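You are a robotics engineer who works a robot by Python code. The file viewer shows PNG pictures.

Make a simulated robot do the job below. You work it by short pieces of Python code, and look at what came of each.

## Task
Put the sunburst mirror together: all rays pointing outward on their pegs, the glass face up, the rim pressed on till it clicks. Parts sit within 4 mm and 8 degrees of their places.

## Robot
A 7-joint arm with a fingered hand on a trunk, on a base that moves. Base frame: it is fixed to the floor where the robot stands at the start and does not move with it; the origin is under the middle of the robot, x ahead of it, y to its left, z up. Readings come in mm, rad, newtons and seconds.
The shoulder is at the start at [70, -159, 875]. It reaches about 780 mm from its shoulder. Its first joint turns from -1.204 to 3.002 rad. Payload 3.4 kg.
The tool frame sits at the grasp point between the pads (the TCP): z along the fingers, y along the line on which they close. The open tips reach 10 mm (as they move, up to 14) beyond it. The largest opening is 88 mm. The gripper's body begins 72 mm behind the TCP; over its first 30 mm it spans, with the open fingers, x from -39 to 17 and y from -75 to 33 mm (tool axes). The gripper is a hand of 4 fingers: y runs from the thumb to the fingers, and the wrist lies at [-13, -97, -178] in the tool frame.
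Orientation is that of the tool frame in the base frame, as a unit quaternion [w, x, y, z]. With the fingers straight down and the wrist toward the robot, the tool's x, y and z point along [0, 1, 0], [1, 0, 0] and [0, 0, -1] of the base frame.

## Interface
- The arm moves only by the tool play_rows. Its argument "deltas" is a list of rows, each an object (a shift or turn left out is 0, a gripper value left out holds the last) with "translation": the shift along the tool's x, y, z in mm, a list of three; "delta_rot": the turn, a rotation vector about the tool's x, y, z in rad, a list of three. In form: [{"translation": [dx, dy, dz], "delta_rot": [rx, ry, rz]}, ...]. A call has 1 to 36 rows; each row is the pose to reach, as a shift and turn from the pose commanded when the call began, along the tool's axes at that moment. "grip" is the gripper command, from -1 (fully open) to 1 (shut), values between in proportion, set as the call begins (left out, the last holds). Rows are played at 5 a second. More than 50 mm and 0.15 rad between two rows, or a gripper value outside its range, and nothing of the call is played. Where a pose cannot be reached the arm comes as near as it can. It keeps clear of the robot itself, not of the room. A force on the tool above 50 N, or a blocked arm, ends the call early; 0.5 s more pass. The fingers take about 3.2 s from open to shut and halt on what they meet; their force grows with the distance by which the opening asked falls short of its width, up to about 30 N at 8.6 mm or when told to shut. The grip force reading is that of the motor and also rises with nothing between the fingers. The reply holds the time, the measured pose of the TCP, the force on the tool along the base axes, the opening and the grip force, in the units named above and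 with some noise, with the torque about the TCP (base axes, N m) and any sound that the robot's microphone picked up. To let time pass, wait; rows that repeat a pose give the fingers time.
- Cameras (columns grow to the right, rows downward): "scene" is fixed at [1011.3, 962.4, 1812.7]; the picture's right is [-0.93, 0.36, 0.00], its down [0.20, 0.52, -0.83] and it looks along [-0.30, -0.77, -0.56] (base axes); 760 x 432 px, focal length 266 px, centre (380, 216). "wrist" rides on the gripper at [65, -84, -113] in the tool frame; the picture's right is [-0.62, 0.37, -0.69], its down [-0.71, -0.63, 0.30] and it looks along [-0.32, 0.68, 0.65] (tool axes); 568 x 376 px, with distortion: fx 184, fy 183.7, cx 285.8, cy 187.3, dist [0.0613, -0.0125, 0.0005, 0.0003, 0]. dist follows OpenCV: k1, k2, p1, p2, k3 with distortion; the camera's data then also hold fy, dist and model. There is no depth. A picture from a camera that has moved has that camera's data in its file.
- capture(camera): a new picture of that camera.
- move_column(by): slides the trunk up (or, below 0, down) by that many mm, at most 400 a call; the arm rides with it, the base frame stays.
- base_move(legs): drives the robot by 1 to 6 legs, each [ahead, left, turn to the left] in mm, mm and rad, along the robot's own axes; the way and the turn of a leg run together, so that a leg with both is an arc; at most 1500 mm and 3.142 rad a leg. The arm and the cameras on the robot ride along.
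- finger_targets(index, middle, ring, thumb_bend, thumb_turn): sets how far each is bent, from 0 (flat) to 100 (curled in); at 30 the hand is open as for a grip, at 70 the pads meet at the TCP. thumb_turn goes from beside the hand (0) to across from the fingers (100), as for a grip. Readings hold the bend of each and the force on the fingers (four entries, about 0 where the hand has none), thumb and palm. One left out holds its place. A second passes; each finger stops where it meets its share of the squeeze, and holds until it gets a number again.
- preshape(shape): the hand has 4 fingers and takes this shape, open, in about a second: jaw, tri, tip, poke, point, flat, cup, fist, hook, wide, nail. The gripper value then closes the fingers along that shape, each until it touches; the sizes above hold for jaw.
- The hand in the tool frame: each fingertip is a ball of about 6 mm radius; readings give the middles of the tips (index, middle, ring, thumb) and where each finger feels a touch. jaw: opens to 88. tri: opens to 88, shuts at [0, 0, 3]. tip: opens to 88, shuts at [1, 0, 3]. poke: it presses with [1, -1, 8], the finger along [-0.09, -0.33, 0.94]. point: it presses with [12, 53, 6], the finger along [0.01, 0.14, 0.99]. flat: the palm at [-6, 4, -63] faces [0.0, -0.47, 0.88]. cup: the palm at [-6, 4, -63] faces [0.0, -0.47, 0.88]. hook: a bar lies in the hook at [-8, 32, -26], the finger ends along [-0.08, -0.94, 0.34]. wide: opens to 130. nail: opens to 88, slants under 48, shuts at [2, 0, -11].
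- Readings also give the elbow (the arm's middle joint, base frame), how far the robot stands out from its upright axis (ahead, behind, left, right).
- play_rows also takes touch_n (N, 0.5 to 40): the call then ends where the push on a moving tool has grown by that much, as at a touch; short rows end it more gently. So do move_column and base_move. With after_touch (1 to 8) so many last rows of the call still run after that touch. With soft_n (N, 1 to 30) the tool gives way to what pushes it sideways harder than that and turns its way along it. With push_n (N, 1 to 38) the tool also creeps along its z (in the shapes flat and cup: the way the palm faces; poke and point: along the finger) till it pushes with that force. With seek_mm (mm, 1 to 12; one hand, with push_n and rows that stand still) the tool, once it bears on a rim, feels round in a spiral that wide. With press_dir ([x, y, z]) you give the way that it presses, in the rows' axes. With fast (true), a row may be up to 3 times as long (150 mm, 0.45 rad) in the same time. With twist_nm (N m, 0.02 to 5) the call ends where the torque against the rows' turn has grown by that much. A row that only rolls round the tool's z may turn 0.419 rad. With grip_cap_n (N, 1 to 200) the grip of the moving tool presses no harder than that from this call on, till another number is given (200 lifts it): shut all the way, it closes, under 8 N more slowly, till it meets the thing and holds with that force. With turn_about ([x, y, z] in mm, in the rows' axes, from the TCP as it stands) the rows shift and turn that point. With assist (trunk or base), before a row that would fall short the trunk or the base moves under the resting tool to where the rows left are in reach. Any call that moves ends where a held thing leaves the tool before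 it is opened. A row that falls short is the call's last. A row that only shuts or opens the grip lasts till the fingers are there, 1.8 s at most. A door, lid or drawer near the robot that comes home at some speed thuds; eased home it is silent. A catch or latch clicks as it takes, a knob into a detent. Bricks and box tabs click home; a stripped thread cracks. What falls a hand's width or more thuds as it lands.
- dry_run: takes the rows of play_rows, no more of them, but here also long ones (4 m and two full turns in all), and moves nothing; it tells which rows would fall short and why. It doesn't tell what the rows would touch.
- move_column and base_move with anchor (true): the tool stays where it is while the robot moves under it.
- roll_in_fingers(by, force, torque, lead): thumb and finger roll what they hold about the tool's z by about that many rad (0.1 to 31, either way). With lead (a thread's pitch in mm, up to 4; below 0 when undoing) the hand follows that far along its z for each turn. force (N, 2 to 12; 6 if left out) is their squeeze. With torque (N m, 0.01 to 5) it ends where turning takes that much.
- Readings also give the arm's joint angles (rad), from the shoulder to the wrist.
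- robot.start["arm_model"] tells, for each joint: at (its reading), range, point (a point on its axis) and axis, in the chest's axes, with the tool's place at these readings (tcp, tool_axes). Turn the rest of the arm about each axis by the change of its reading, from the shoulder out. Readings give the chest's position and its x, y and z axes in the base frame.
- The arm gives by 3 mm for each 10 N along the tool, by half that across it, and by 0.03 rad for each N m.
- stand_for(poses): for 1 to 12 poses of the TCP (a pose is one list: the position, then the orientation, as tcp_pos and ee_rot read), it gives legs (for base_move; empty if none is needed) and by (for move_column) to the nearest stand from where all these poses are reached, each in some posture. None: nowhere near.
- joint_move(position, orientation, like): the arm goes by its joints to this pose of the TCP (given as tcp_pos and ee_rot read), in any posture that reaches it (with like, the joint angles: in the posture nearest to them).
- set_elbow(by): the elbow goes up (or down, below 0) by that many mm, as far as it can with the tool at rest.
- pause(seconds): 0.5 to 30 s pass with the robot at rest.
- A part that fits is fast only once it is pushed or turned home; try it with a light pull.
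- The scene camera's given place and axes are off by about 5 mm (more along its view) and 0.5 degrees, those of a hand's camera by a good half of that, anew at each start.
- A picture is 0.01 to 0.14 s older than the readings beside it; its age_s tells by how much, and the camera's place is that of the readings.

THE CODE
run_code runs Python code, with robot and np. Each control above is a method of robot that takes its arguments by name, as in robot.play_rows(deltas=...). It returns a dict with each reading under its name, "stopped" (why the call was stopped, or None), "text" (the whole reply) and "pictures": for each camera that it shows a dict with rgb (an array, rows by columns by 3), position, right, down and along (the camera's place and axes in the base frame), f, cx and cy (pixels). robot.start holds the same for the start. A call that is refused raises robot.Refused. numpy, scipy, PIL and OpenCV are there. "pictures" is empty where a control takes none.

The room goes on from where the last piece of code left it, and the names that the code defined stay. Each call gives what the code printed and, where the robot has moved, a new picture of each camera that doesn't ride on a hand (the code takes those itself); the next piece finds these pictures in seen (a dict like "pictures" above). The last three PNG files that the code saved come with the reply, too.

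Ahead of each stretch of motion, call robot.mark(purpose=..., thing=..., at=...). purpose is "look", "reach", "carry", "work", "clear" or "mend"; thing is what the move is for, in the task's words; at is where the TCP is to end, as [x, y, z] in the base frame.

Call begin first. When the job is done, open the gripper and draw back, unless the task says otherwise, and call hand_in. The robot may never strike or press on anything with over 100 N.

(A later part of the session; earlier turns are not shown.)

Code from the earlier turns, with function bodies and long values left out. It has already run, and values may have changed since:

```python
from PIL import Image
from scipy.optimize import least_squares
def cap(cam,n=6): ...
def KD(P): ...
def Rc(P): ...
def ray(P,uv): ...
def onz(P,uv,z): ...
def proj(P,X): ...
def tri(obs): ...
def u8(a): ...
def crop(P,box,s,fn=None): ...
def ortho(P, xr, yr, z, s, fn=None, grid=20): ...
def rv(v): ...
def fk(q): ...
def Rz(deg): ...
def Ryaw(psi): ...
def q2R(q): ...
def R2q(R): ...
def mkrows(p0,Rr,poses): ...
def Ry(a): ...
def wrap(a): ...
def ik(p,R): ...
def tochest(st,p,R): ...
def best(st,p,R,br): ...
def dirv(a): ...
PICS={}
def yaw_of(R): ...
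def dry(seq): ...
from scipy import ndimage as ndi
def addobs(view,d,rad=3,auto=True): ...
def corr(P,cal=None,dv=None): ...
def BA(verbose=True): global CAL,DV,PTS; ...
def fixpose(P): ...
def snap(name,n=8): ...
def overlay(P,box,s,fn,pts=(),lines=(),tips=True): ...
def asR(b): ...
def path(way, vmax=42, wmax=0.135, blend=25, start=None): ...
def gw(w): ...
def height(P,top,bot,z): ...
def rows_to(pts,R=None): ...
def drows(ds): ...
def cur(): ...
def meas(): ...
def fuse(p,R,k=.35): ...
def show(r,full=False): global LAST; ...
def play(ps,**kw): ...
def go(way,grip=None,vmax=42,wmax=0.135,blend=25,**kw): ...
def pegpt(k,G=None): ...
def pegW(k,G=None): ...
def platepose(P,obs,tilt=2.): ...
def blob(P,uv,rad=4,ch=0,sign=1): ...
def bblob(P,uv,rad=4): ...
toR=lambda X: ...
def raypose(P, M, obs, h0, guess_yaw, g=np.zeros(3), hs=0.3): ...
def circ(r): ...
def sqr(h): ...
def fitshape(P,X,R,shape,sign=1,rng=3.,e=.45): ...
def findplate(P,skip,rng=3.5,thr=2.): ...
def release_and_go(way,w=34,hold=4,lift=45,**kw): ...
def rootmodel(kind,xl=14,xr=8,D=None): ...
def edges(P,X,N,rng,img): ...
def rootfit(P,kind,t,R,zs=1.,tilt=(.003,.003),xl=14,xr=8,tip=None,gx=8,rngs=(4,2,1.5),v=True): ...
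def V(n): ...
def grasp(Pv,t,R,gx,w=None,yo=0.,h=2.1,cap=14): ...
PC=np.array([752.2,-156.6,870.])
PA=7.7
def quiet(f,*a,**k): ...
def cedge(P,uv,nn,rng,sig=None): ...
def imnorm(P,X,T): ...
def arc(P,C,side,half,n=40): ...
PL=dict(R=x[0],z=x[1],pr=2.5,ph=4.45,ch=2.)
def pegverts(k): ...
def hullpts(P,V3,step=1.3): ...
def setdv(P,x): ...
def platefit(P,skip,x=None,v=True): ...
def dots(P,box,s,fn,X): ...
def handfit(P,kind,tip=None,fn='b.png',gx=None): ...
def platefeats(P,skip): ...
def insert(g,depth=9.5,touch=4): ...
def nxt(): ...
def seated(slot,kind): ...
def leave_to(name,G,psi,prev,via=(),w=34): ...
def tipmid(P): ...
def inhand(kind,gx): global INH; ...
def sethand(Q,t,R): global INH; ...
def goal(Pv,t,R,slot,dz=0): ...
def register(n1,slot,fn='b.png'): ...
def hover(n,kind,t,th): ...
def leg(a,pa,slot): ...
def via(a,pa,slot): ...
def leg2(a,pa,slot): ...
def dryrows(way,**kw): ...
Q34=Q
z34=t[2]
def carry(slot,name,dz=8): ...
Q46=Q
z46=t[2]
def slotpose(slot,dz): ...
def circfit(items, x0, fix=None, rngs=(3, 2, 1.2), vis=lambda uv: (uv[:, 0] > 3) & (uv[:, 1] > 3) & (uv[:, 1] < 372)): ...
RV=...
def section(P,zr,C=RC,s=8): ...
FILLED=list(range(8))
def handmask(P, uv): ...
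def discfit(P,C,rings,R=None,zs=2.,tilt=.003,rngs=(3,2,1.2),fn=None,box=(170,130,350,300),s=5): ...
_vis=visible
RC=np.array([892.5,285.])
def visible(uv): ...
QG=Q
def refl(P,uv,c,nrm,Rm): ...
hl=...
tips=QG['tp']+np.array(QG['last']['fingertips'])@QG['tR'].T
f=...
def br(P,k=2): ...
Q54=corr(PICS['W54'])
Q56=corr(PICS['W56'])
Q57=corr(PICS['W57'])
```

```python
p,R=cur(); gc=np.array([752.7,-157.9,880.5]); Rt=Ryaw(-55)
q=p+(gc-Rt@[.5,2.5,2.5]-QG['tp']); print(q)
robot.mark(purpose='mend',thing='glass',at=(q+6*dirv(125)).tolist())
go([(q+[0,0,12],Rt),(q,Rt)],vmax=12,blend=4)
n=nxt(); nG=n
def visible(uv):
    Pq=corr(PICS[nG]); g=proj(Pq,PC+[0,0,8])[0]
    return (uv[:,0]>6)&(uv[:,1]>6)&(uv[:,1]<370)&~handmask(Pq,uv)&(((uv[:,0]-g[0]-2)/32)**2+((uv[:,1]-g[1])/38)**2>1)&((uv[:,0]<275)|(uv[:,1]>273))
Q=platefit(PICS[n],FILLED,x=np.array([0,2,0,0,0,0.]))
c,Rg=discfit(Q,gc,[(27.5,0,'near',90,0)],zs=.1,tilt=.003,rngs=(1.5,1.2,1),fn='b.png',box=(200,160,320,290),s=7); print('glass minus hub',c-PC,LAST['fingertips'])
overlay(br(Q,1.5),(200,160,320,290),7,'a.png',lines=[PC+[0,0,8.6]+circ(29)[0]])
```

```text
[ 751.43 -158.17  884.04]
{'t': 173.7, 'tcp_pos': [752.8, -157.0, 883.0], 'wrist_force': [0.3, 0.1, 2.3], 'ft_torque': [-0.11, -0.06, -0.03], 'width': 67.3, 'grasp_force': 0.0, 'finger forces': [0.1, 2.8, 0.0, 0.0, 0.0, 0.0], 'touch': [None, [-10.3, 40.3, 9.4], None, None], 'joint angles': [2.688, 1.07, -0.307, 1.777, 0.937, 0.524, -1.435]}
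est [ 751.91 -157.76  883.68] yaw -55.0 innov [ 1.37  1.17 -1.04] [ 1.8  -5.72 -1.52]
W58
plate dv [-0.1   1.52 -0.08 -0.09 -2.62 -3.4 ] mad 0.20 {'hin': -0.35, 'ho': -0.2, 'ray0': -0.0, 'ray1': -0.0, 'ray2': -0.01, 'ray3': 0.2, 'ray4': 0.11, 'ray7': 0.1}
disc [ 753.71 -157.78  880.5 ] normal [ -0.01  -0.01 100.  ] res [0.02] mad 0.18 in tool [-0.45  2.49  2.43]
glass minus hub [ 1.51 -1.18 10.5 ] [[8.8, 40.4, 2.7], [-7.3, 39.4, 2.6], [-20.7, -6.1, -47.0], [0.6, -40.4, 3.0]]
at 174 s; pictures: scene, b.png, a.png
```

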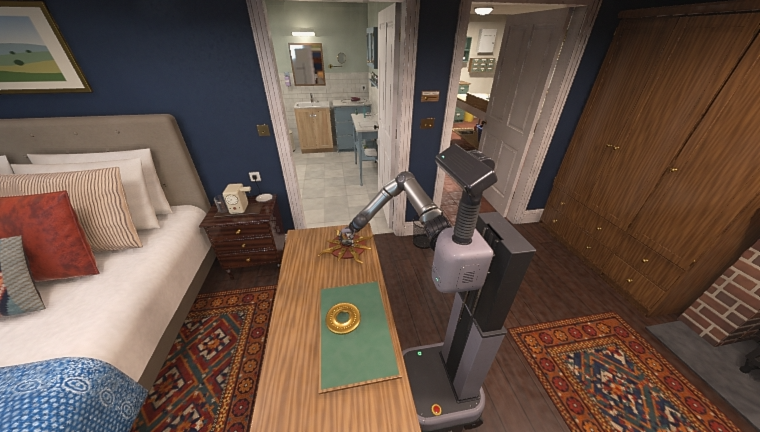

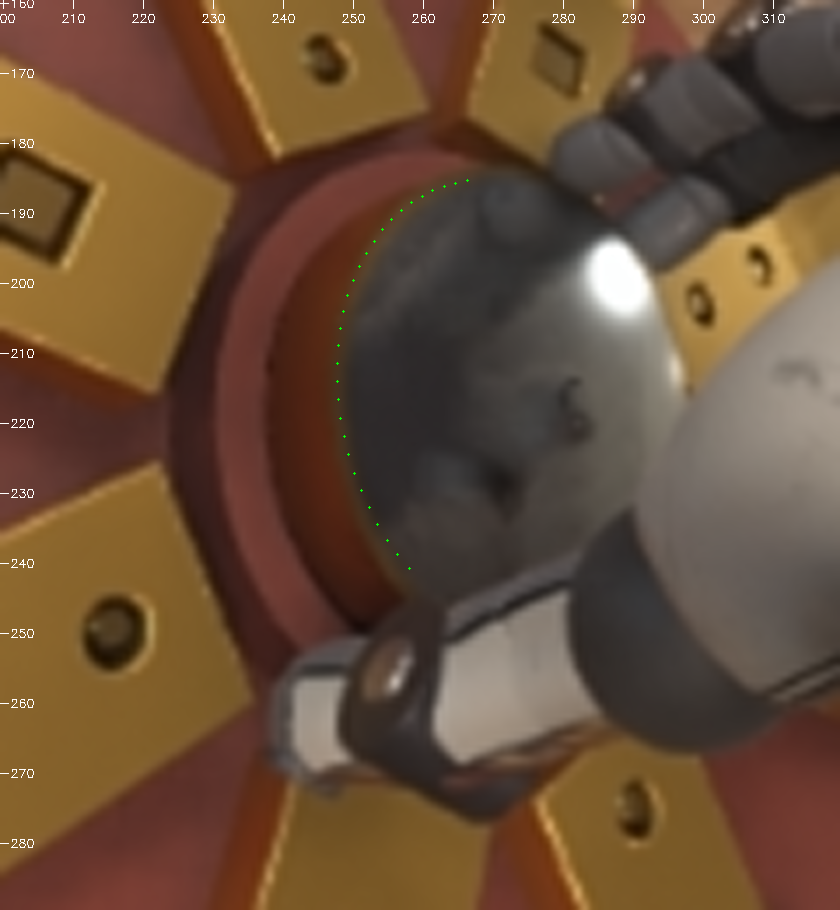

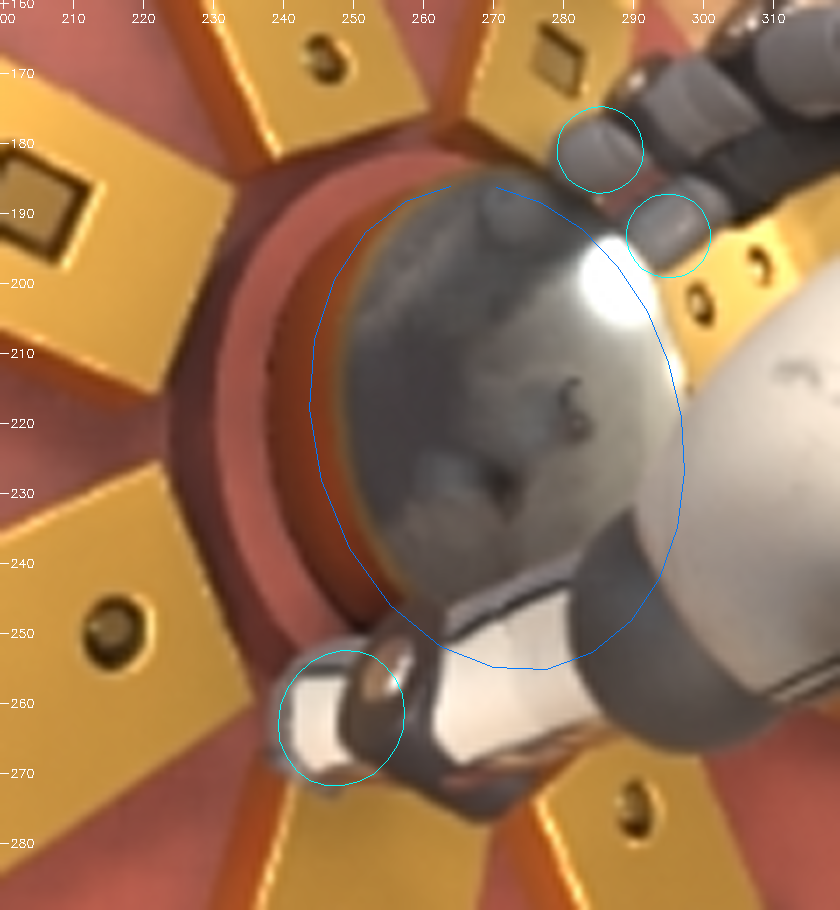

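```python
p,Rr=cur(); play([(p+s*dirv(130)+[0,0,1.6],Rr) for s in(1,3,4.5,5.5,6.4,7.2)],touch_n=2)
n=nxt(); nG=n
Q=platefit(PICS[n],FILLED,x=np.array([0,2,0,0,0,0.]))
for z in(8.5,9.5): c,Rg=discfit(Q,PC+[0,0,z],[(27.5,0,'near',90,0)],zs=.1,tilt=.003,rngs=(2,1.2,1)); print('glass minus hub',c-PC)
overlay(br(Q,1.5),(200,160,320,290),7,'a.png',lines=[PC+[0,0,8.6]+circ(29)[0]])
```

```text
{'t': 175.4, 'tcp_pos': [748.5, -152.9, 883.8], 'wrist_force': [0.7, -0.7, -0.3], 'ft_torque': [-0.01, -0.03, 0.0], 'width': 68.4, 'grasp_force': 0.1, 'finger forces': [0.0, 0.3, 0.0, 0.0, 0.1, 0.0], 'touch': [None, [-5.8, 36.5, 6.9], None, None], 'joint angles': [2.73, 1.068, -0.344, 1.813, 0.913, 0.534, -1.408]}
est [ 747.71 -152.47  884.76] yaw -55.1 innov [ 1.22 -0.65 -1.48] [ 0.48 -1.53 -2.82]
W59
plate dv [-1.13  2.86 -0.29  0.03 -3.23 -2.05] mad 0.20 {'hin': -0.3, 'ho': -0.1, 'ray0': 0.05, 'ray1': 0.1, 'ray2': -0.1, 'ray3': 0.1, 'ray4': 0.3, 'ray7': 0.2}
disc [ 752.41 -155.1   878.51] normal [ -0.07  -0.06 100.  ] res [-0.08] mad 0.21 in tool [1.1  6.93 5.02]
glass minus hub [0.21 1.5  8.51]
disc [ 753.23 -155.28  879.49] normal [  0.06   0.02 100.  ] res [-0.09] mad 0.30 in tool [1.68 7.56 4.04]
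glass minus hub [1.03 1.32 9.49]
at 176 s; pictures: scene, a.png
```

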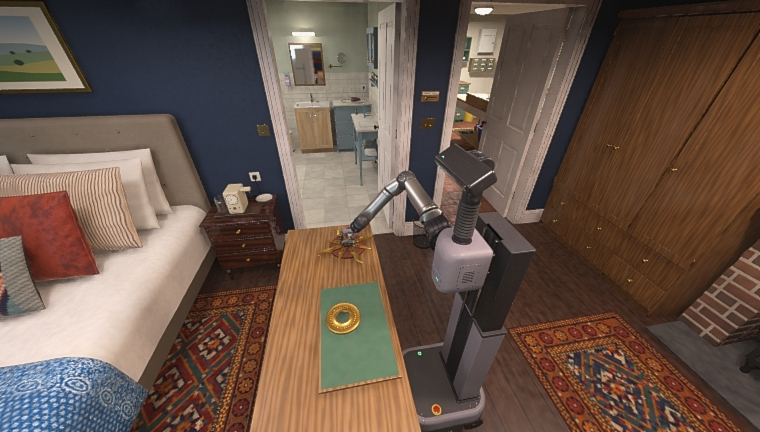

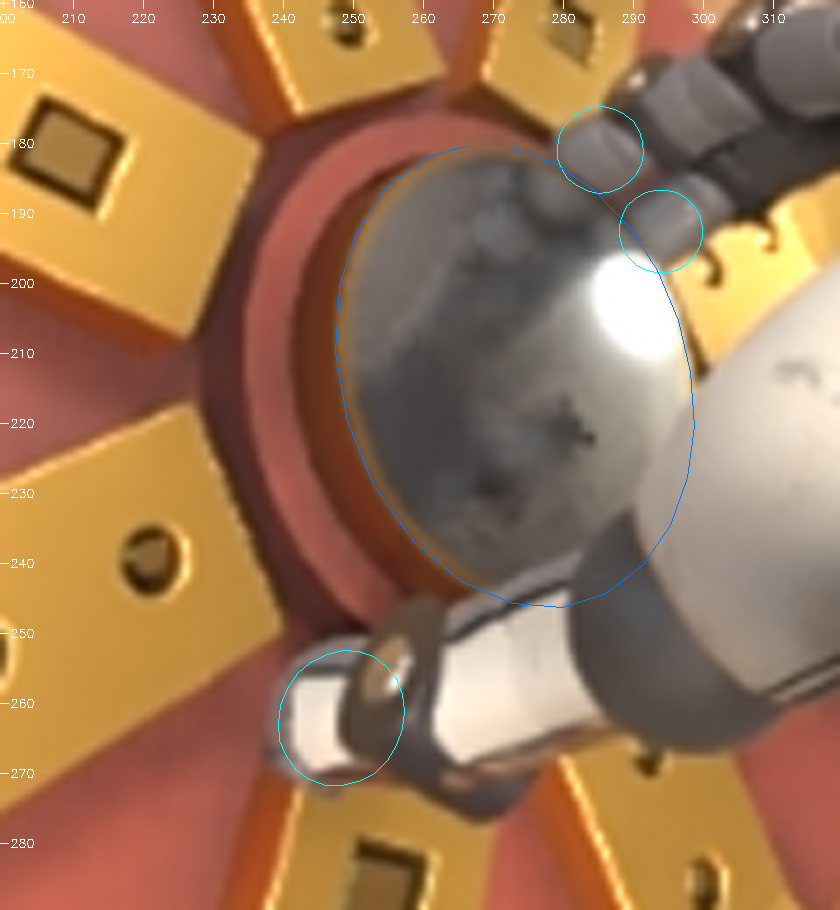

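```python
p,R=cur(); psi=-25; Rt=Ryaw(psi)@rv([np.radians(2),0,0]); print(Rt[:,1])
G=RC+48.5*dirv(psi)[:2]; up=p+3*dirv(-50)+[0,0,30]
way=[(up+[0,0,12],R),([*G,922],Rt),([*G,896],Rt)]
if dryrows([(up,R)]+way+[([*G,870],Rt)],blend=22):
    robot.mark(purpose='clear',thing='glass',at=up.tolist())
    play([(p+2*dirv(-50)+[0,0,3],R),(up-[0,0,16],R),(up,R)]); n1=nxt(); nG=n1
    robot.mark(purpose='reach',thing='rim',at=[*G,873])
    go(way,blend=22,grip=gw(55)); n=nxt()
    Q=platefit(PICS[n1],FILLED,x=np.array([0,2,0,0,0,0.])); overlay(br(Q,1.5),(170,140,330,300),6,'b.png',lines=[PC+[0,0,8.6]+circ(29)[0]],tips=False); Q60=Q
    cg,_=discfit(Q,PC+[0,0,8.5],[(27.5,0,'near',80,0),(28.8,0,'far',50,0)],zs=.1,tilt=.003,rngs=(2,1.2,1)); print('glass minus hub',cg-PC)
    Q=corr(PICS[n]); overlay(Q,(100,140,340,376),4,'a.png',lines=[np.r_[RC,870]+circ(27)[0],np.r_[RC,867.5]+circ(71)[0]])
```

```text
[ 0.91 -0.42 -0.03]
15 every row is in reach
{'t': 176.8, 'tcp_pos': [747.6, -155.3, 914.4], 'wrist_force': [0.1, 0.1, 0.1], 'ft_torque': [0.0, 0.02, 0.0], 'width': 67.8, 'grasp_force': 0.0, 'finger forces': [0.1, 0.0, 0.0, 0.0, 0.1, 0.0], 'joint angles': [2.747, 0.89, -0.426, 1.834, 1.025, 0.415, -1.377]}
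est [ 748.92 -154.96  914.63] yaw -55.1 innov [-2.03 -0.53 -0.36] [ 4.71 -1.62 -1.68]
W60
{'t': 180.8, 'tcp_pos': [938.1, 264.9, 895.8], 'wrist_force': [0.4, -0.1, -0.7], 'ft_torque': [0.02, 0.0, 0.01], 'width': 55.6, 'grasp_force': 0.1, 'finger forces': [0.0, 0.0, 0.0, 0.0, 0.0, 0.0], 'joint angles': [2.128, 0.136, 0.569, 1.772, 1.258, 0.74, -1.141]}
est [937.03 264.64 895.93] yaw -25.1 innov [ 1.64  0.4  -0.2 ] [ 0.37  4.14 -2.82]
W61
plate dv [ 0.07  2.4  -0.51  0.37 -2.73 -2.25] mad 0.20 {'hin': -0.4, 'ho': -0.1, 'ray0': -0.0, 'ray1': 0.0, 'ray2': 0.0, 'ray3': 0.1, 'ray4': 0.11, 'ray7': 0.2}
disc [ 752.81 -155.68  878.57] normal [ 0.06  3.11 99.95] res [0.1  0.43] mad 0.29 in tool [ 2.29  5.21 35.3 ]
glass minus hub [0.61 0.92 8.57]
at 181 s; pictures: scene, b.png, a.png
```

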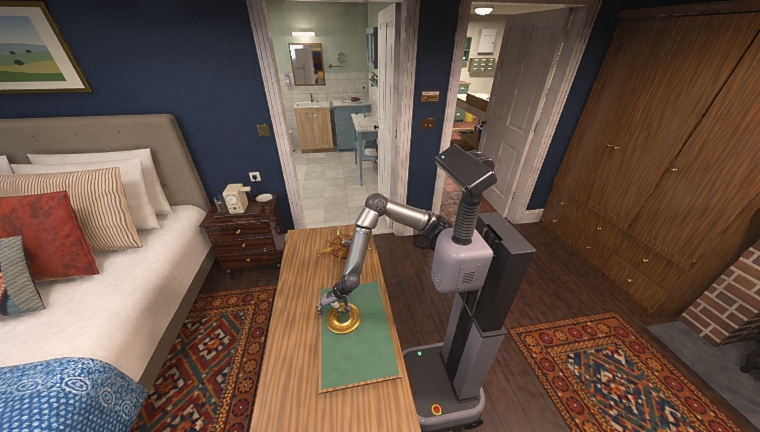

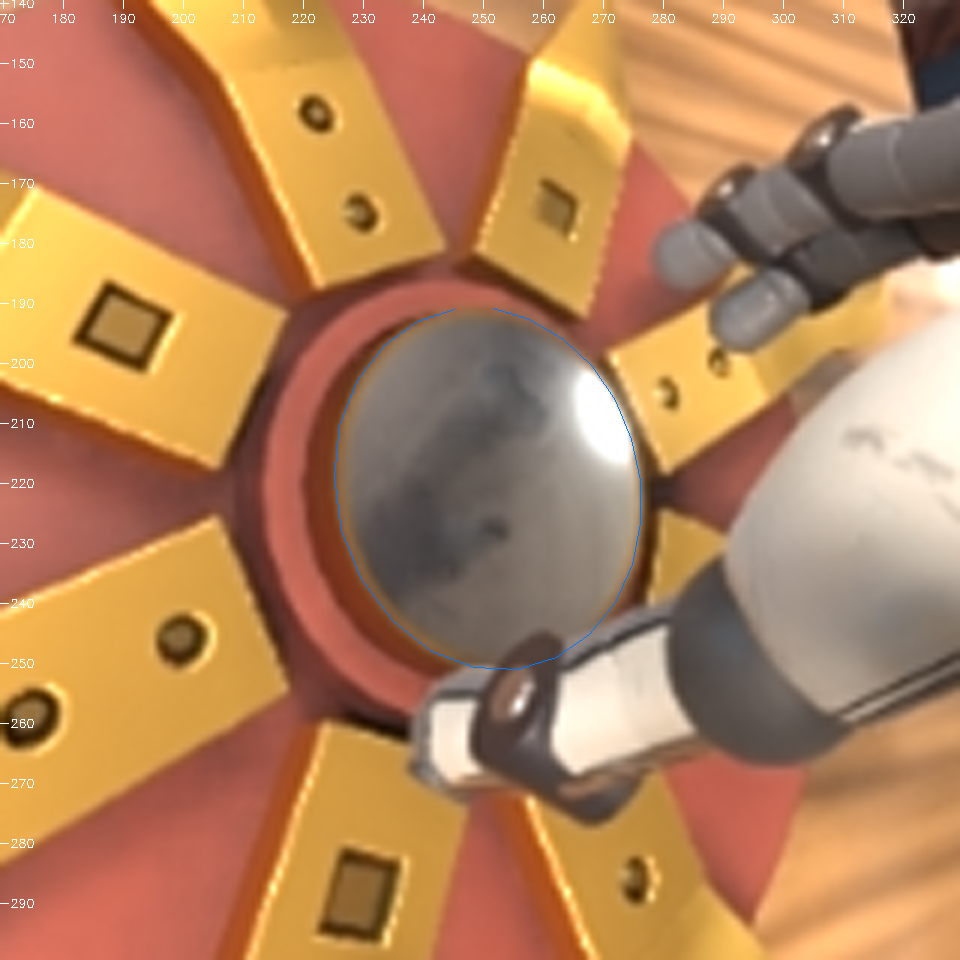

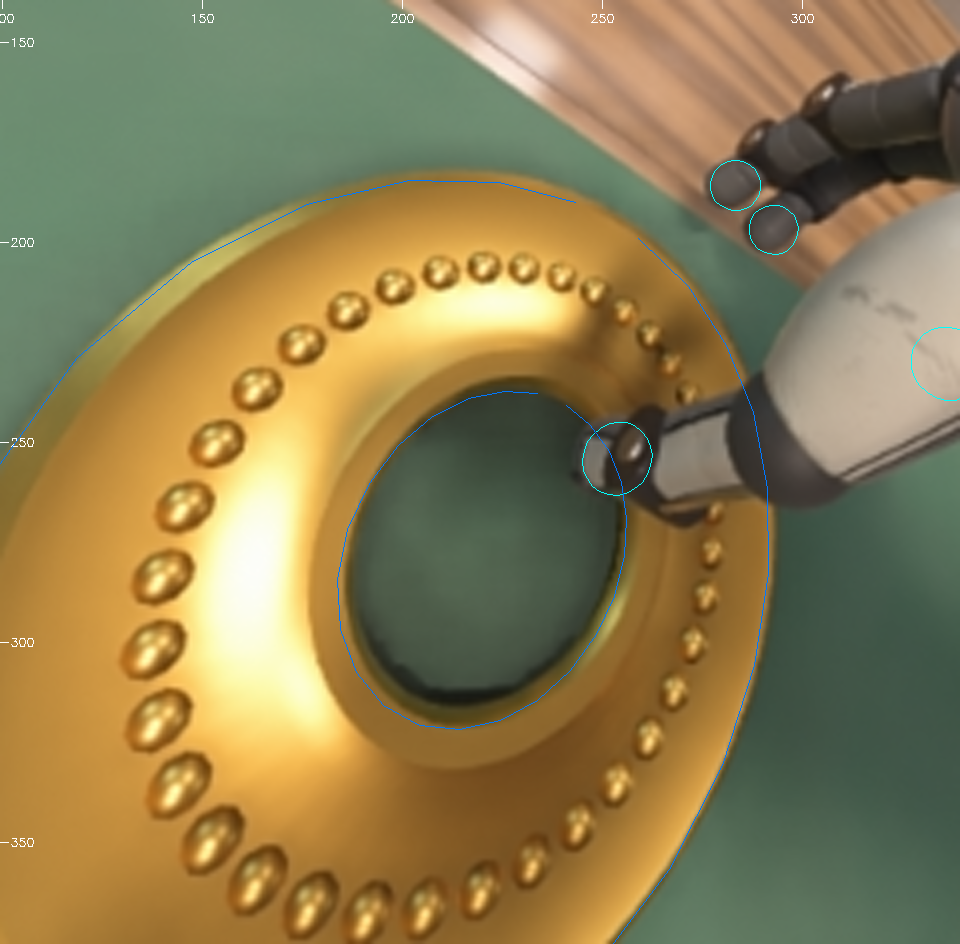

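```python
ortho(Q,(812,972),(205,365),870,6,'a.png',10)
BD=dict(r=50.,rb=3.05)
def beads(ph): return np.array([BD['r']*dirv(ph+10*i) for i in range(36)])
def beadobs(P,X,rng):
    if 'spG' not in P: P['spG']=ndi.spline_filter(np.log(P['rgb'][...,1]+20),3)
    d=X-P['position']; d/=np.linalg.norm(d); a=np.cross(d,[0,0,1.]); a/=np.linalg.norm(a); b=np.cross(d,a); w=np.linspace(0,6.283,28,endpoint=False); U=np.outer(np.cos(w),a)+np.outer(np.sin(w),b)
    ui=proj(P,X+U*(BD['rb']-.5)); uo=proj(P,X+U*(BD['rb']+.55)); c=np.zeros(2)
    for rg,st in((rng,.4),(.4,.08)):
        g=np.arange(-rg,rg+1e-6,st); S=c+np.array([(x,y) for x in g for y in g]); I=[ndi.map_coordinates(P['spG'],[u[None,:,1]+S[:,1,None],u[None,:,0]+S[:,0,None]],order=3,prefilter=False,mode='nearest') for u in(ui,uo)]
        dd=I[1]-I[0]; sc=np.tanh(dd/.25).mean(1); c=S[sc.argmax()]
    return proj(P,X)[0]+c,sc.max()
def rimfit(P,c,R,rngs=(3,2,1),fn='b.png',tilt=1.):
    c=np.array(c,float); B=beads(0); x=np.zeros(6); pose=lambda x:(c+x[:3],rv(x[3:])@R)
    for rng in rngs:
        cc,RR=pose(x); X=cc+B@RR.T; uv=proj(P,X); k=np.where(~handmask(P,uv)&(uv[:,1]<367)&(uv[:,0]>8)&(uv[:,1]>8)&((uv[:,0]<295)|(uv[:,1]>272)))[0]
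        o=[beadobs(P,X[i],rng) for i in k]; e=np.array([a for a,b in o]); w=np.clip(np.array([b for a,b in o])*2-.3,0,1)
        def f(x):
            cc,RR=pose(x); return np.r_[((proj(P,cc+B[k]@RR.T)-e)*w[:,None]).ravel()/.3,x[3:5]/tilt]
        s=least_squares(f,x,loss='soft_l1',x_scale=[1,1,1,.02,.02,.02]); x=s.x
    cc,RR=pose(x); print('rim',cc,'normal deg',np.degrees(RR[:2,2]),'n',len(k),'w %.2f'%w.mean(),'mad %.2f'%(np.median(abs(s.fun))*.3),'in tool',P['tR'].T@(cc-P['tp']))
    if fn: dots(P,(110,150,340,376),4,fn,np.vstack([cc+B@RR.T,cc+circ(27)[0]@RR.T]))
    return cc,RR
d=onz(Q,(153.5,250.3),870)[:2]-[894,285]; ph=np.degrees(np.arctan2(d[1],d[0]))%10; print(ph)
cR,RR=rimfit(Q,[894,285,870],Rz(ph),rngs=(4,3,2,1))
for k in('W2','W40'): print(k,RV[k][1]); rimfit(RV[k][0],[892.5,285,RV[k][1]],RR,fn=None,rngs=(2,1.5,1) if k=='W2' else (4,3,1),tilt=.01)
print(LAST['fingertips'])
```

```text
0.4100193049211356
rim [894.38 284.66 870.4 ] normal deg [ 0.14 -0.46] n 31 w 0.59 mad 0.03 in tool [ -0.64 -46.94  27.26]
W2 869.853490720206
rim [892.13 285.4  868.67] normal deg [ 0.24 -0.23] n 31 w 0.74 mad 0.04 in tool [227.48  32.75 313.55]
W40 869.9959692032176
rim [892.78 286.45 870.83] normal deg [0.19 0.23] n 15 w 1.00 mad 0.05 in tool [ -30.36 -102.46   19.65]
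[[7.8, 34.0, 2.8], [-7.0, 33.6, 2.6], [-20.3, -5.8, -45.8], [-0.2, -33.8, 3.1]]
at 181 s; pictures: a.png, b.png
```

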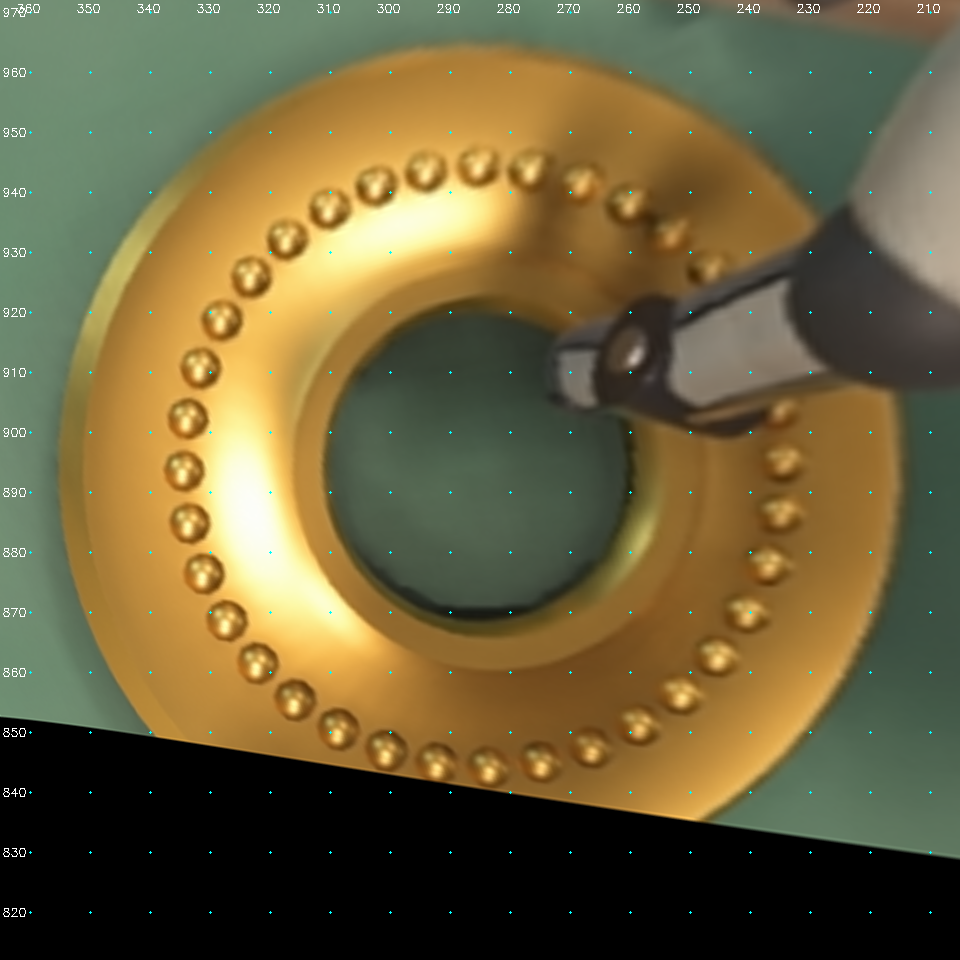

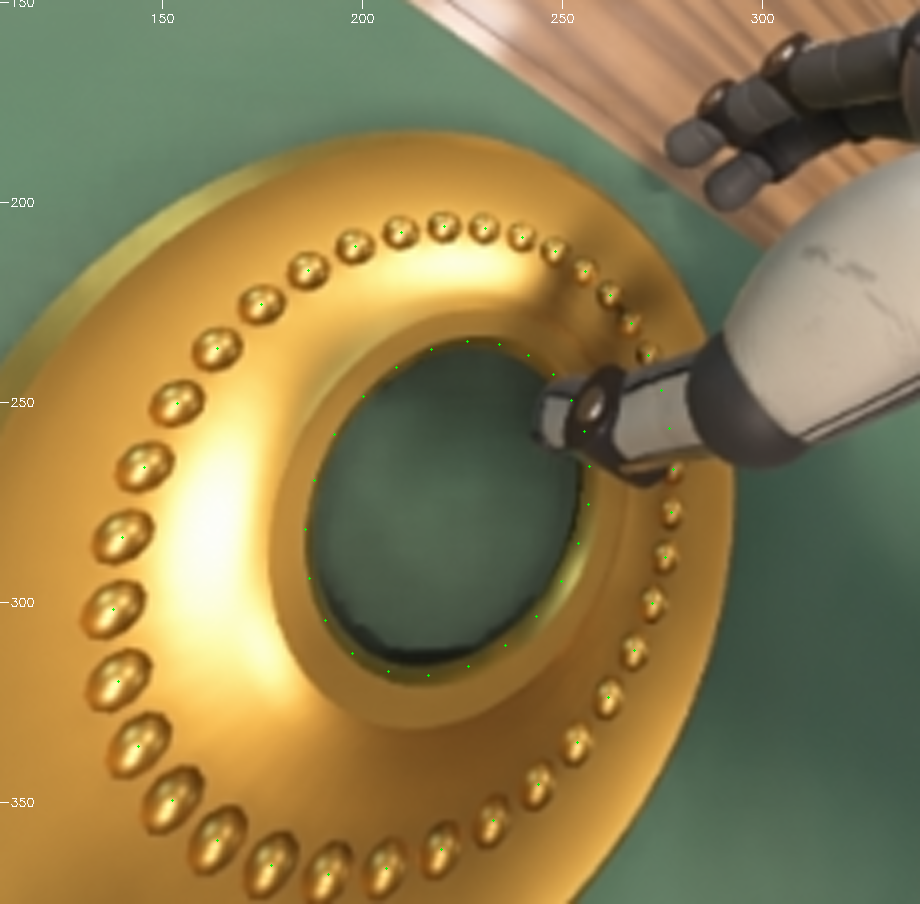

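```python
p,Rr=cur(); d=cR+47.5*dirv(yaw_of(Q['tR']))-Q['tR']@[.3,0,0]-Q['tp']; print(d); q=p+[d[0],d[1],0]
r=play([(q-[0,0,z],Rr) for z in(5,10,14.5,18.5,21,22.5,23.5,24.5)],touch_n=1.5)
n=nxt(); Q=corr(PICS[n]); c,R_=rimfit(Q,cR,RR,rngs=(4,3,1),fn='a.png')
if abs((Q['tp']-c)[2]-2.4)<2.5:
    p,Rr=cur(); r=play([(p+[0,0,.2],Rr)]*3,grip=1,grip_cap_n=18); print(LAST['fingertips'])
    n=nxt(); Q=corr(PICS[n]); c,R_=rimfit(Q,c,R_,rngs=(4,3,1))
```

```text
[ -0.83  -0.67 -25.4 ]
{'stopped': "stopped in row 8: the force on the tool changed by as much as was asked; the commanded pose now lies on the row's line, as far along as the tool got", 't': 182.9, 'tcp_pos': [934.9, 264.9, 874.4], 'wrist_force': [-0.3, -1.0, 1.5], 'ft_torque': [-0.03, -0.03, 0.02], 'width': 55.8, 'grasp_force': 0.1, 'finger forces': [0.0, 1.2, 0.0, 0.0, 0.1, 0.0], 'touch': [None, [-9.6, 34.2, 10.0], None, None], 'joint angles': [2.07, 0.119, 0.552, 1.752, 1.189, 0.735, -1.075]}
est [935.74 264.3  874.4 ] yaw -25.0 innov [-1.3   0.92  0.  ] [-1.41  1.4   1.09]
W62
rim [893.13 284.59 871.61] normal deg [ 0.18 -0.23] n 26 w 0.63 mad 0.03 in tool [  0.12 -46.04   4.47]
{'t': 184.8, 'tcp_pos': [936.6, 264.2, 873.7], 'wrist_force': [-0.1, -0.2, -0.4], 'mean force': [-0.19, 0.05, -0.16], 'ft_torque': [-0.05, -0.02, 0.06], 'width': 34.7, 'grasp_force': 17.9, 'finger forces': [8.7, 8.8, 0.0, 0.1, 17.5, 0.0], 'touch': [[8.1, 20.7, 3.0], [-7.6, 21.4, 3.4], None, [1.0, -23.2, 1.8]], 'joint angles': [2.068, 0.119, 0.552, 1.751, 1.19, 0.731, -1.079]}
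est [936.04 264.26 874.29] yaw -25.1 innov [ 0.86 -0.1  -0.9 ] [ 1.86  0.23 -2.16]
[[7.9, 22.6, 3.5], [-6.5, 24.0, 2.7], [-21.3, -5.4, -51.8], [0.9, -26.7, 2.6]]
W63
rim [893.87 285.54 871.27] normal deg [ 0.11 -0.33] n 26 w 0.60 mad 0.04 in tool [  1.13 -47.62   4.23]
at 185 s; pictures: scene, a.png, b.png
```

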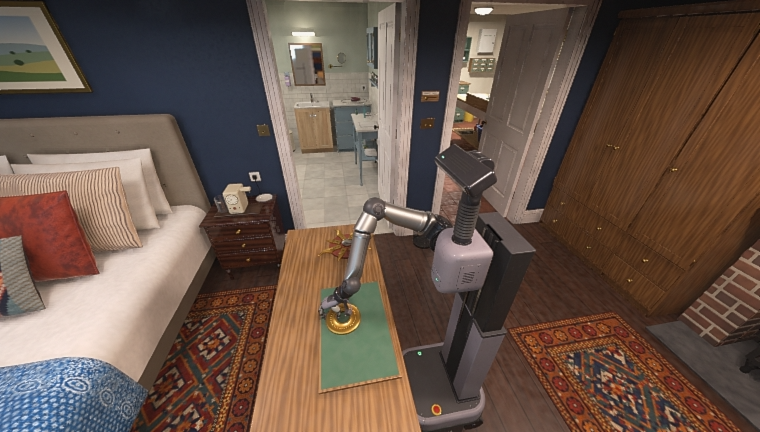

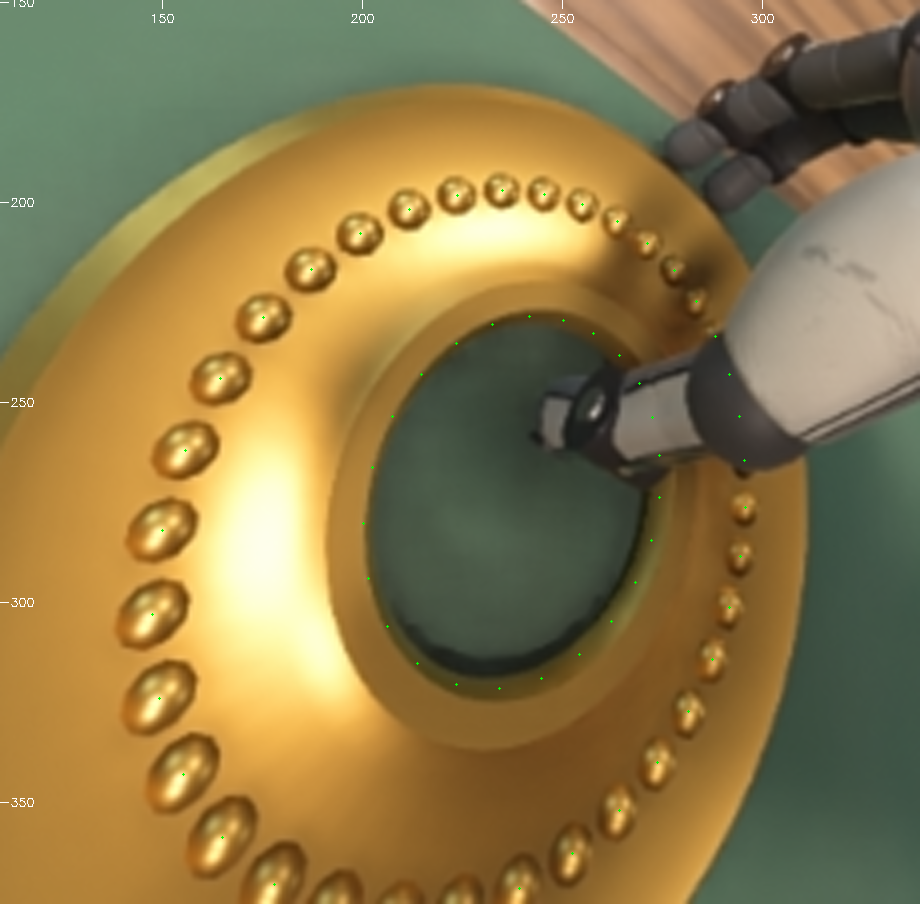

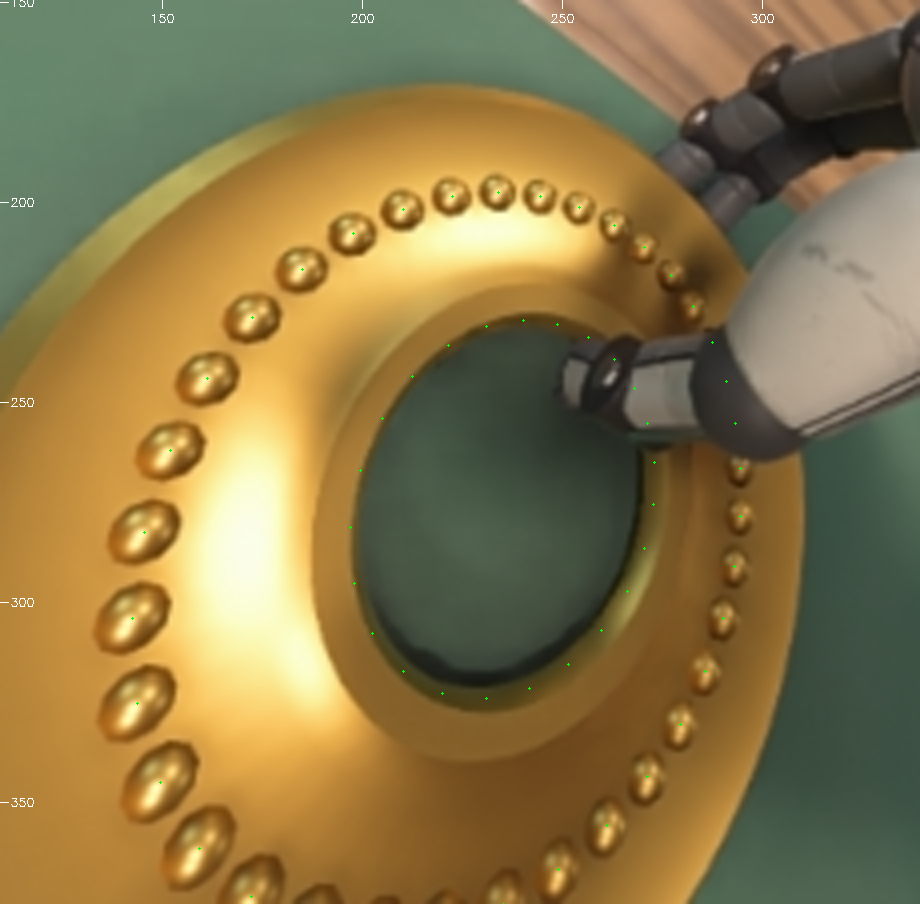

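```python
RH=(Q['tR'].T@(c-Q['tp']),Q['tR'].T@R_)
p,Rr=cur(); tgt=PC+48*dirv(-60)+[0,0,20]
robot.mark(purpose='carry',thing='rim',at=tgt.tolist())
play([(p+[0,0,z],Rr) for z in(3,9,18,28,38,45,48)])
n=nxt(); Q=corr(PICS[n]); c,R_=rimfit(Q,Q['tp']+Q['tR']@RH[0],Q['tR']@RH[1],rngs=(5,4,3,1))
```

```text
{'t': 186.6, 'tcp_pos': [936.5, 265.4, 923.0], 'wrist_force': [-0.3, -0.3, -0.8], 'ft_torque': [0.0, -0.06, -0.01], 'width': 34.6, 'grasp_force': 17.9, 'finger forces': [8.6, 8.9, 0.0, 0.1, 17.5, 0.0], 'touch': [[7.7, 20.4, 2.3], [-6.6, 21.3, 2.7], None, [0.4, -23.5, 2.2]], 'joint angles': [2.199, 0.157, 0.586, 1.803, 1.332, 0.75, -1.206]}
est [936.2  264.66 922.54] yaw -25.1 innov [0.46 1.14 0.71] [ 1.12  0.14 -1.3 ]
W64
rim [893.73 286.7  919.83] normal deg [-0.17 -0.83] n 26 w 0.61 mad 0.06 in tool [  1.1  -47.61   4.99]
at 187 s; pictures: scene, b.png
```

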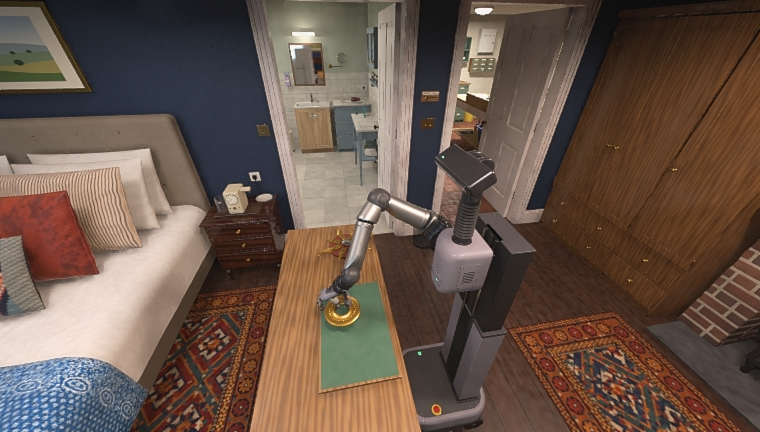

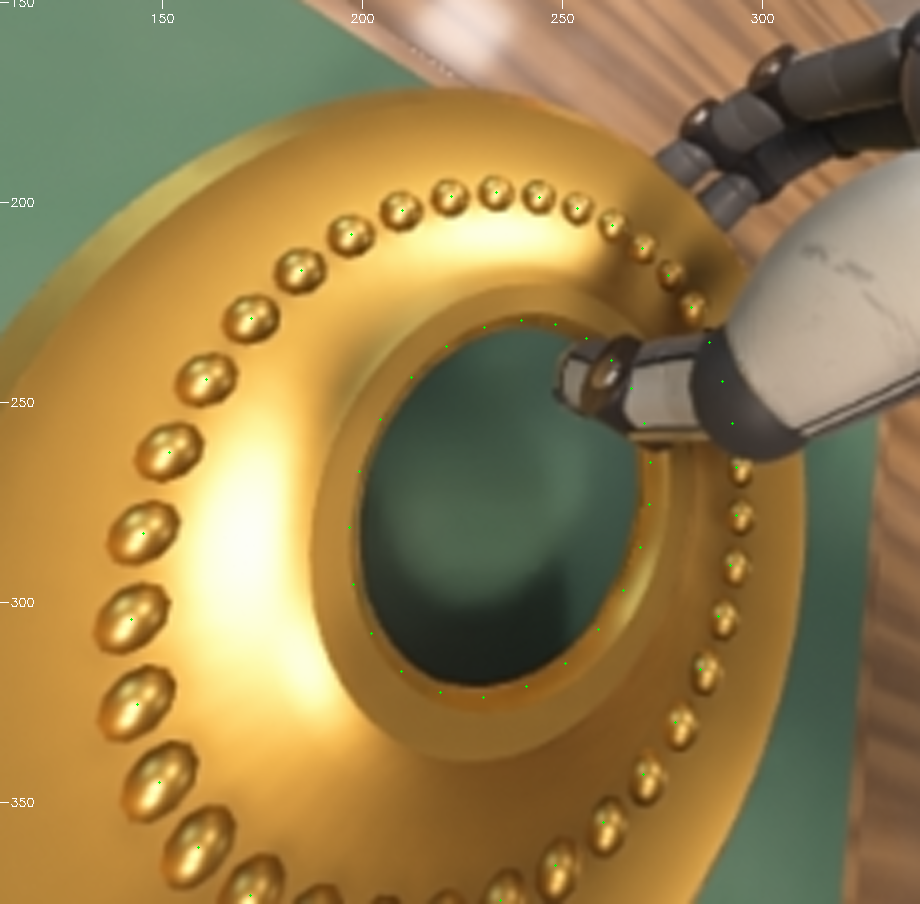

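```python
RH=(Q['tR'].T@(c-Q['tp']),Q['tR'].T@R_)
p,Rr=cur(); Rt=Rz(-35)@Rr; q=PC+[-.5,-2,30]-Rt@RH[0]; way=[([*q[:2],924],Rt),(q,Rt)]
if dryrows(way+[(q-[0,0,15],Rt)],vmax=34,blend=20):
    go(way,vmax=34,blend=20)
    n=nxt(); Q=corr(PICS[n]); c,R_=rimfit(Q,Q['tp']+Q['tR']@RH[0],Q['tR']@RH[1],rngs=(3,2,1)); crop(br(Q,1.3),(0,60,400,376),3,'a.png')
```

```text
18 every row is in reach
{'t': 191.3, 'tcp_pos': [778.3, -200.7, 903.0], 'wrist_force': [0.8, 0.6, -2.3], 'ft_torque': [-0.07, -0.02, -0.03], 'width': 34.2, 'grasp_force': 18.0, 'finger forces': [8.7, 8.8, 0.1, 0.0, 17.6, 0.0], 'touch': [[7.0, 20.3, 3.1], [-6.7, 21.1, 3.0], None, [0.7, -23.1, 1.7]], 'joint angles': [2.484, 0.897, -0.241, 1.531, 1.463, 0.4, -1.726]}
est [ 778.3  -200.61  903.13] yaw -60.2 innov [ 3.75 -0.14 -0.2 ] [-6.37  0.48 -1.41]
W65
rim [ 757.11 -159.24  900.85] normal deg [1.66 0.96] n 26 w 0.22 mad 0.08 in tool [  2.26 -46.41   3.71]
at 191 s; pictures: scene, b.png, a.png
```

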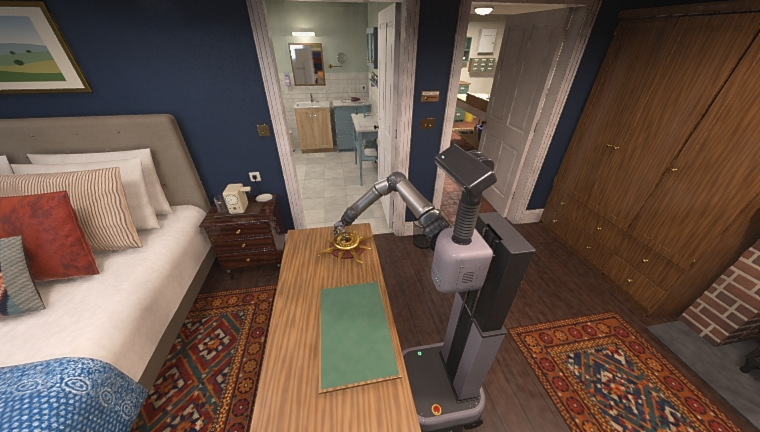

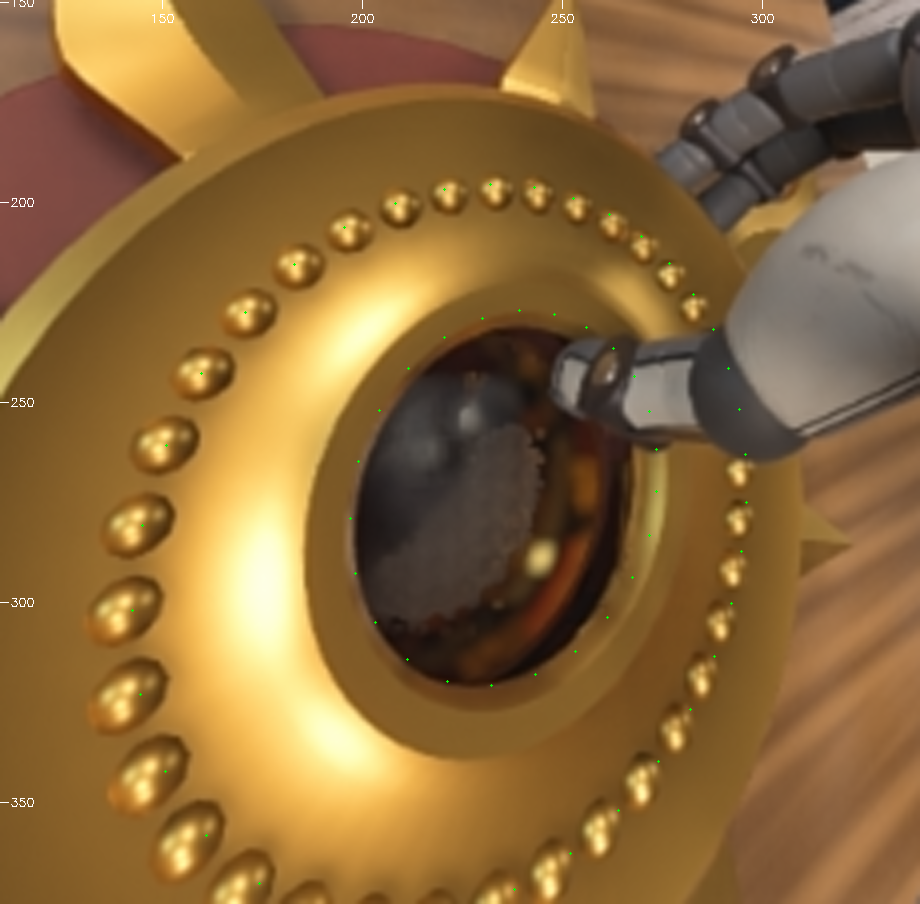

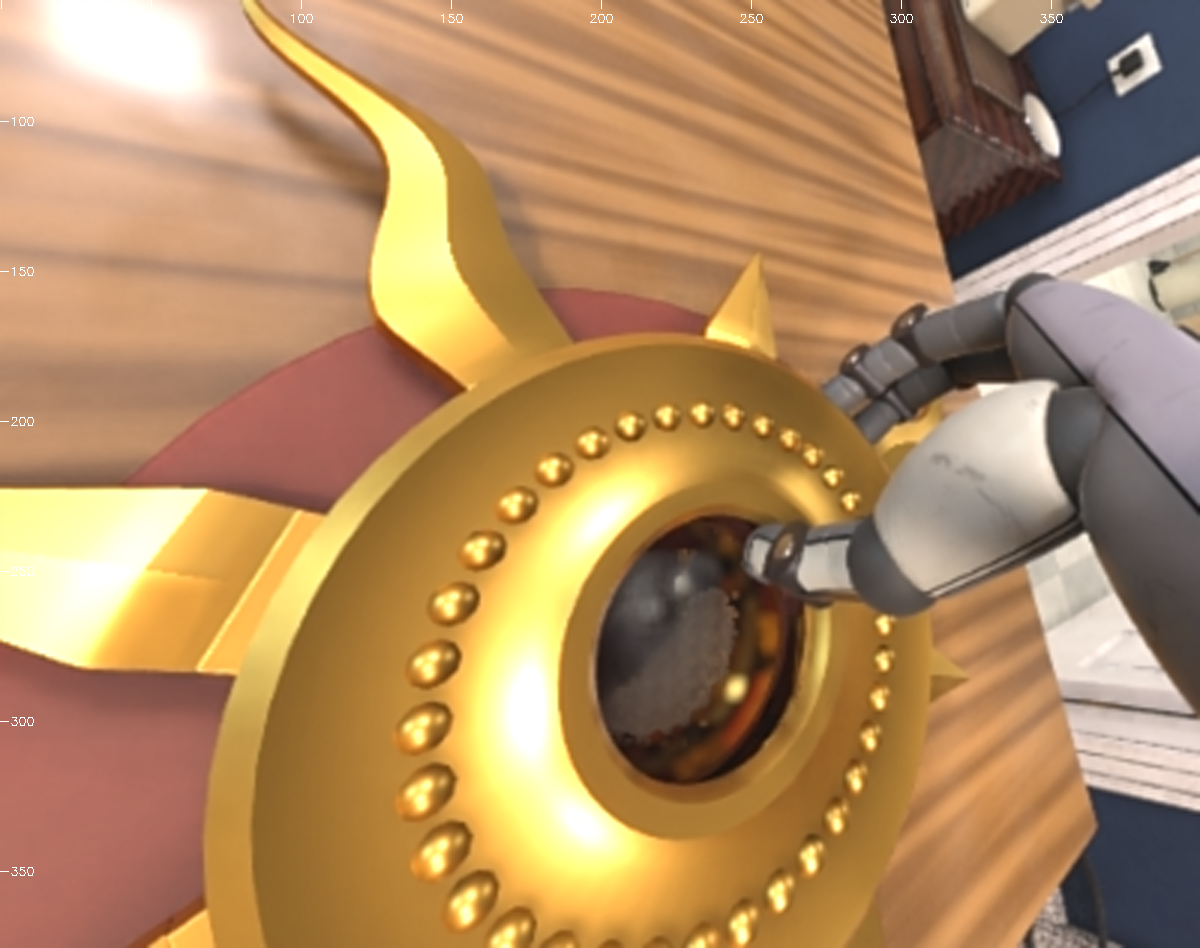

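```python
def beadobs(P,X,rng):
    if 'spG' not in P: P['spG']=ndi.spline_filter(np.log(P['rgb'][...,1]+20),3)
    d=X-P['position']; d/=np.linalg.norm(d); a=np.cross(d,[0,0,1.]); a/=np.linalg.norm(a); b=np.cross(d,a); w=np.linspace(0,6.283,36,endpoint=False); U=np.outer(np.cos(w),a)+np.outer(np.sin(w),b)
    ui=proj(P,X+U*(BD['rb']-.35)); uo=proj(P,X+U*(BD['rb']+.5)); c=np.zeros(2)
    for rg,st in((rng,.3),(.3,.06)):
        g=np.arange(-rg,rg+1e-6,st); S=c+np.array([(x,y) for x in g for y in g]); I=[ndi.map_coordinates(P['spG'],[u[None,:,1]+S[:,1,None],u[None,:,0]+S[:,0,None]],order=3,prefilter=False,mode='nearest') for u in(ui,uo)]
        dd=I[1]-I[0]; rough=np.abs(I[1]-ndi.gaussian_filter1d(I[1],3,axis=1,mode='wrap')).mean(1)
        sc=np.tanh(np.abs(dd)/.2).mean(1)-8*rough; c=S[sc.argmax()]
    return proj(P,X)[0]+c,sc.max()+.2
def riminit(P,c,R,uvs):
    B=beads(0); idx=[np.linalg.norm(proj(P,c+B@R.T)-u,axis=1).argmin() for u in uvs]
    s=least_squares(lambda x:(proj(P,c+x[:3]+B[idx]@(rv(x[3:])@R).T)-uvs).ravel(),np.zeros(6)); print(s.fun); return c+s.x[:3],rv(s.x[3:])@R
c,R_=riminit(Q,Q['tp']+Q['tR']@RH[0],Q['tR']@RH[1],np.array([(141.3,323.3),(156.8,359.7),(150.8,260.6),(184.2,215.9),(233.5,197.3),(294,279),(259.3,357.2),(278.4,331.8)]))
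c,R_=rimfit(Q,c,R_,rngs=(1.2,.9)); RH=(Q['tR'].T@(c-Q['tp']),Q['tR'].T@R_)
Q64=corr(PICS['W64']); rimfit(Q64,[893.73,286.7,919.83],RR,rngs=(1.5,1.2,.9),fn=None)
FITS={'W57':QG,'W60':Q60}
_v2=visible
for k in('W54','W59'): nG=k; FITS[k]=platefit(PICS[k],FILLED,x=np.array([0,2,0,0,0,0.]),v=False)
visible=_vis
for k,fl in(('W50',FILLED),('W45',[0,1,2,4,5,6,7]),('W39',[0,1,2,5,6,7]),('W33',[0,1,2,6,7])): FITS[k]=platefit(PICS[k],fl,x=np.array([0,2,0,0,0,0.]),v=False)
def platearc(P,side,half):
    N=arc(P,PC,side,half,160); an=np.degrees(np.arctan2(N[:,1],N[:,0])); return N[np.abs((an-PA+22.5)%45-22.5)>13]
x=np.array([97,-8.])
for rng in(4,2.5,1.5):
    E=[]
    for Qk in FITS.values():
        N=platearc(Qk,'far',130); uv,nn=imnorm(Qk,PC+N*x[0]+[0,0,x[1]],np.cross([0,0,1.],N)); k=_vis(uv); e,st=cedge(Qk,uv[k],nn[k],rng); E.append((Qk,N[k],e,nn[k]))
    ff=lambda x:[((proj(Qk,PC+N*x[0]+[0,0,x[1]])-e)*nn).sum(1) for Qk,N,e,nn in E]
    x=least_squares(lambda x:np.concatenate(ff(x))/.3,x,loss='cauchy').x; print(x,[round(float(np.median(a)),2) for a in ff(x)])
PL.update(R=x[0],z=x[1])
Image.fromarray(np.hstack([ortho(FITS['W54'],(600,950),(-320,-10),865,2.3,None,20),ortho(Q,(600,950),(-320,-10),865,2.3,None,20)])).save('a.png')
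```

```text
[ 0.28  0.01 -0.39  0.19 -0.07 -0.19 -0.01  0.03  0.03  0.15  0.08  0.35  0.21 -0.35 -0.06 -0.11]
rim [ 755.45 -158.99  898.76] normal deg [1.25 1.44] n 26 w 0.95 mad 0.19 in tool [  0.95 -47.38   5.84]
rim [893.46 286.68 920.44] normal deg [0.58 0.38] n 25 w 0.96 mad 0.16 in tool [  0.96 -47.87   4.38]
[99.26 -9.54] [-0.02, 0.19, -0.13, 0.25, -0.17, 0.32, 0.64, 0.02]
[99.7  -9.89] [-0.18, 0.01, -0.17, 0.09, -0.11, 0.39, 0.6, -0.05]
[99.79 -9.98] [-0.24, 0.02, -0.19, 0.04, -0.18, 0.32, 0.61, -0.02]
at 191 s; pictures: b.png, a.png
```

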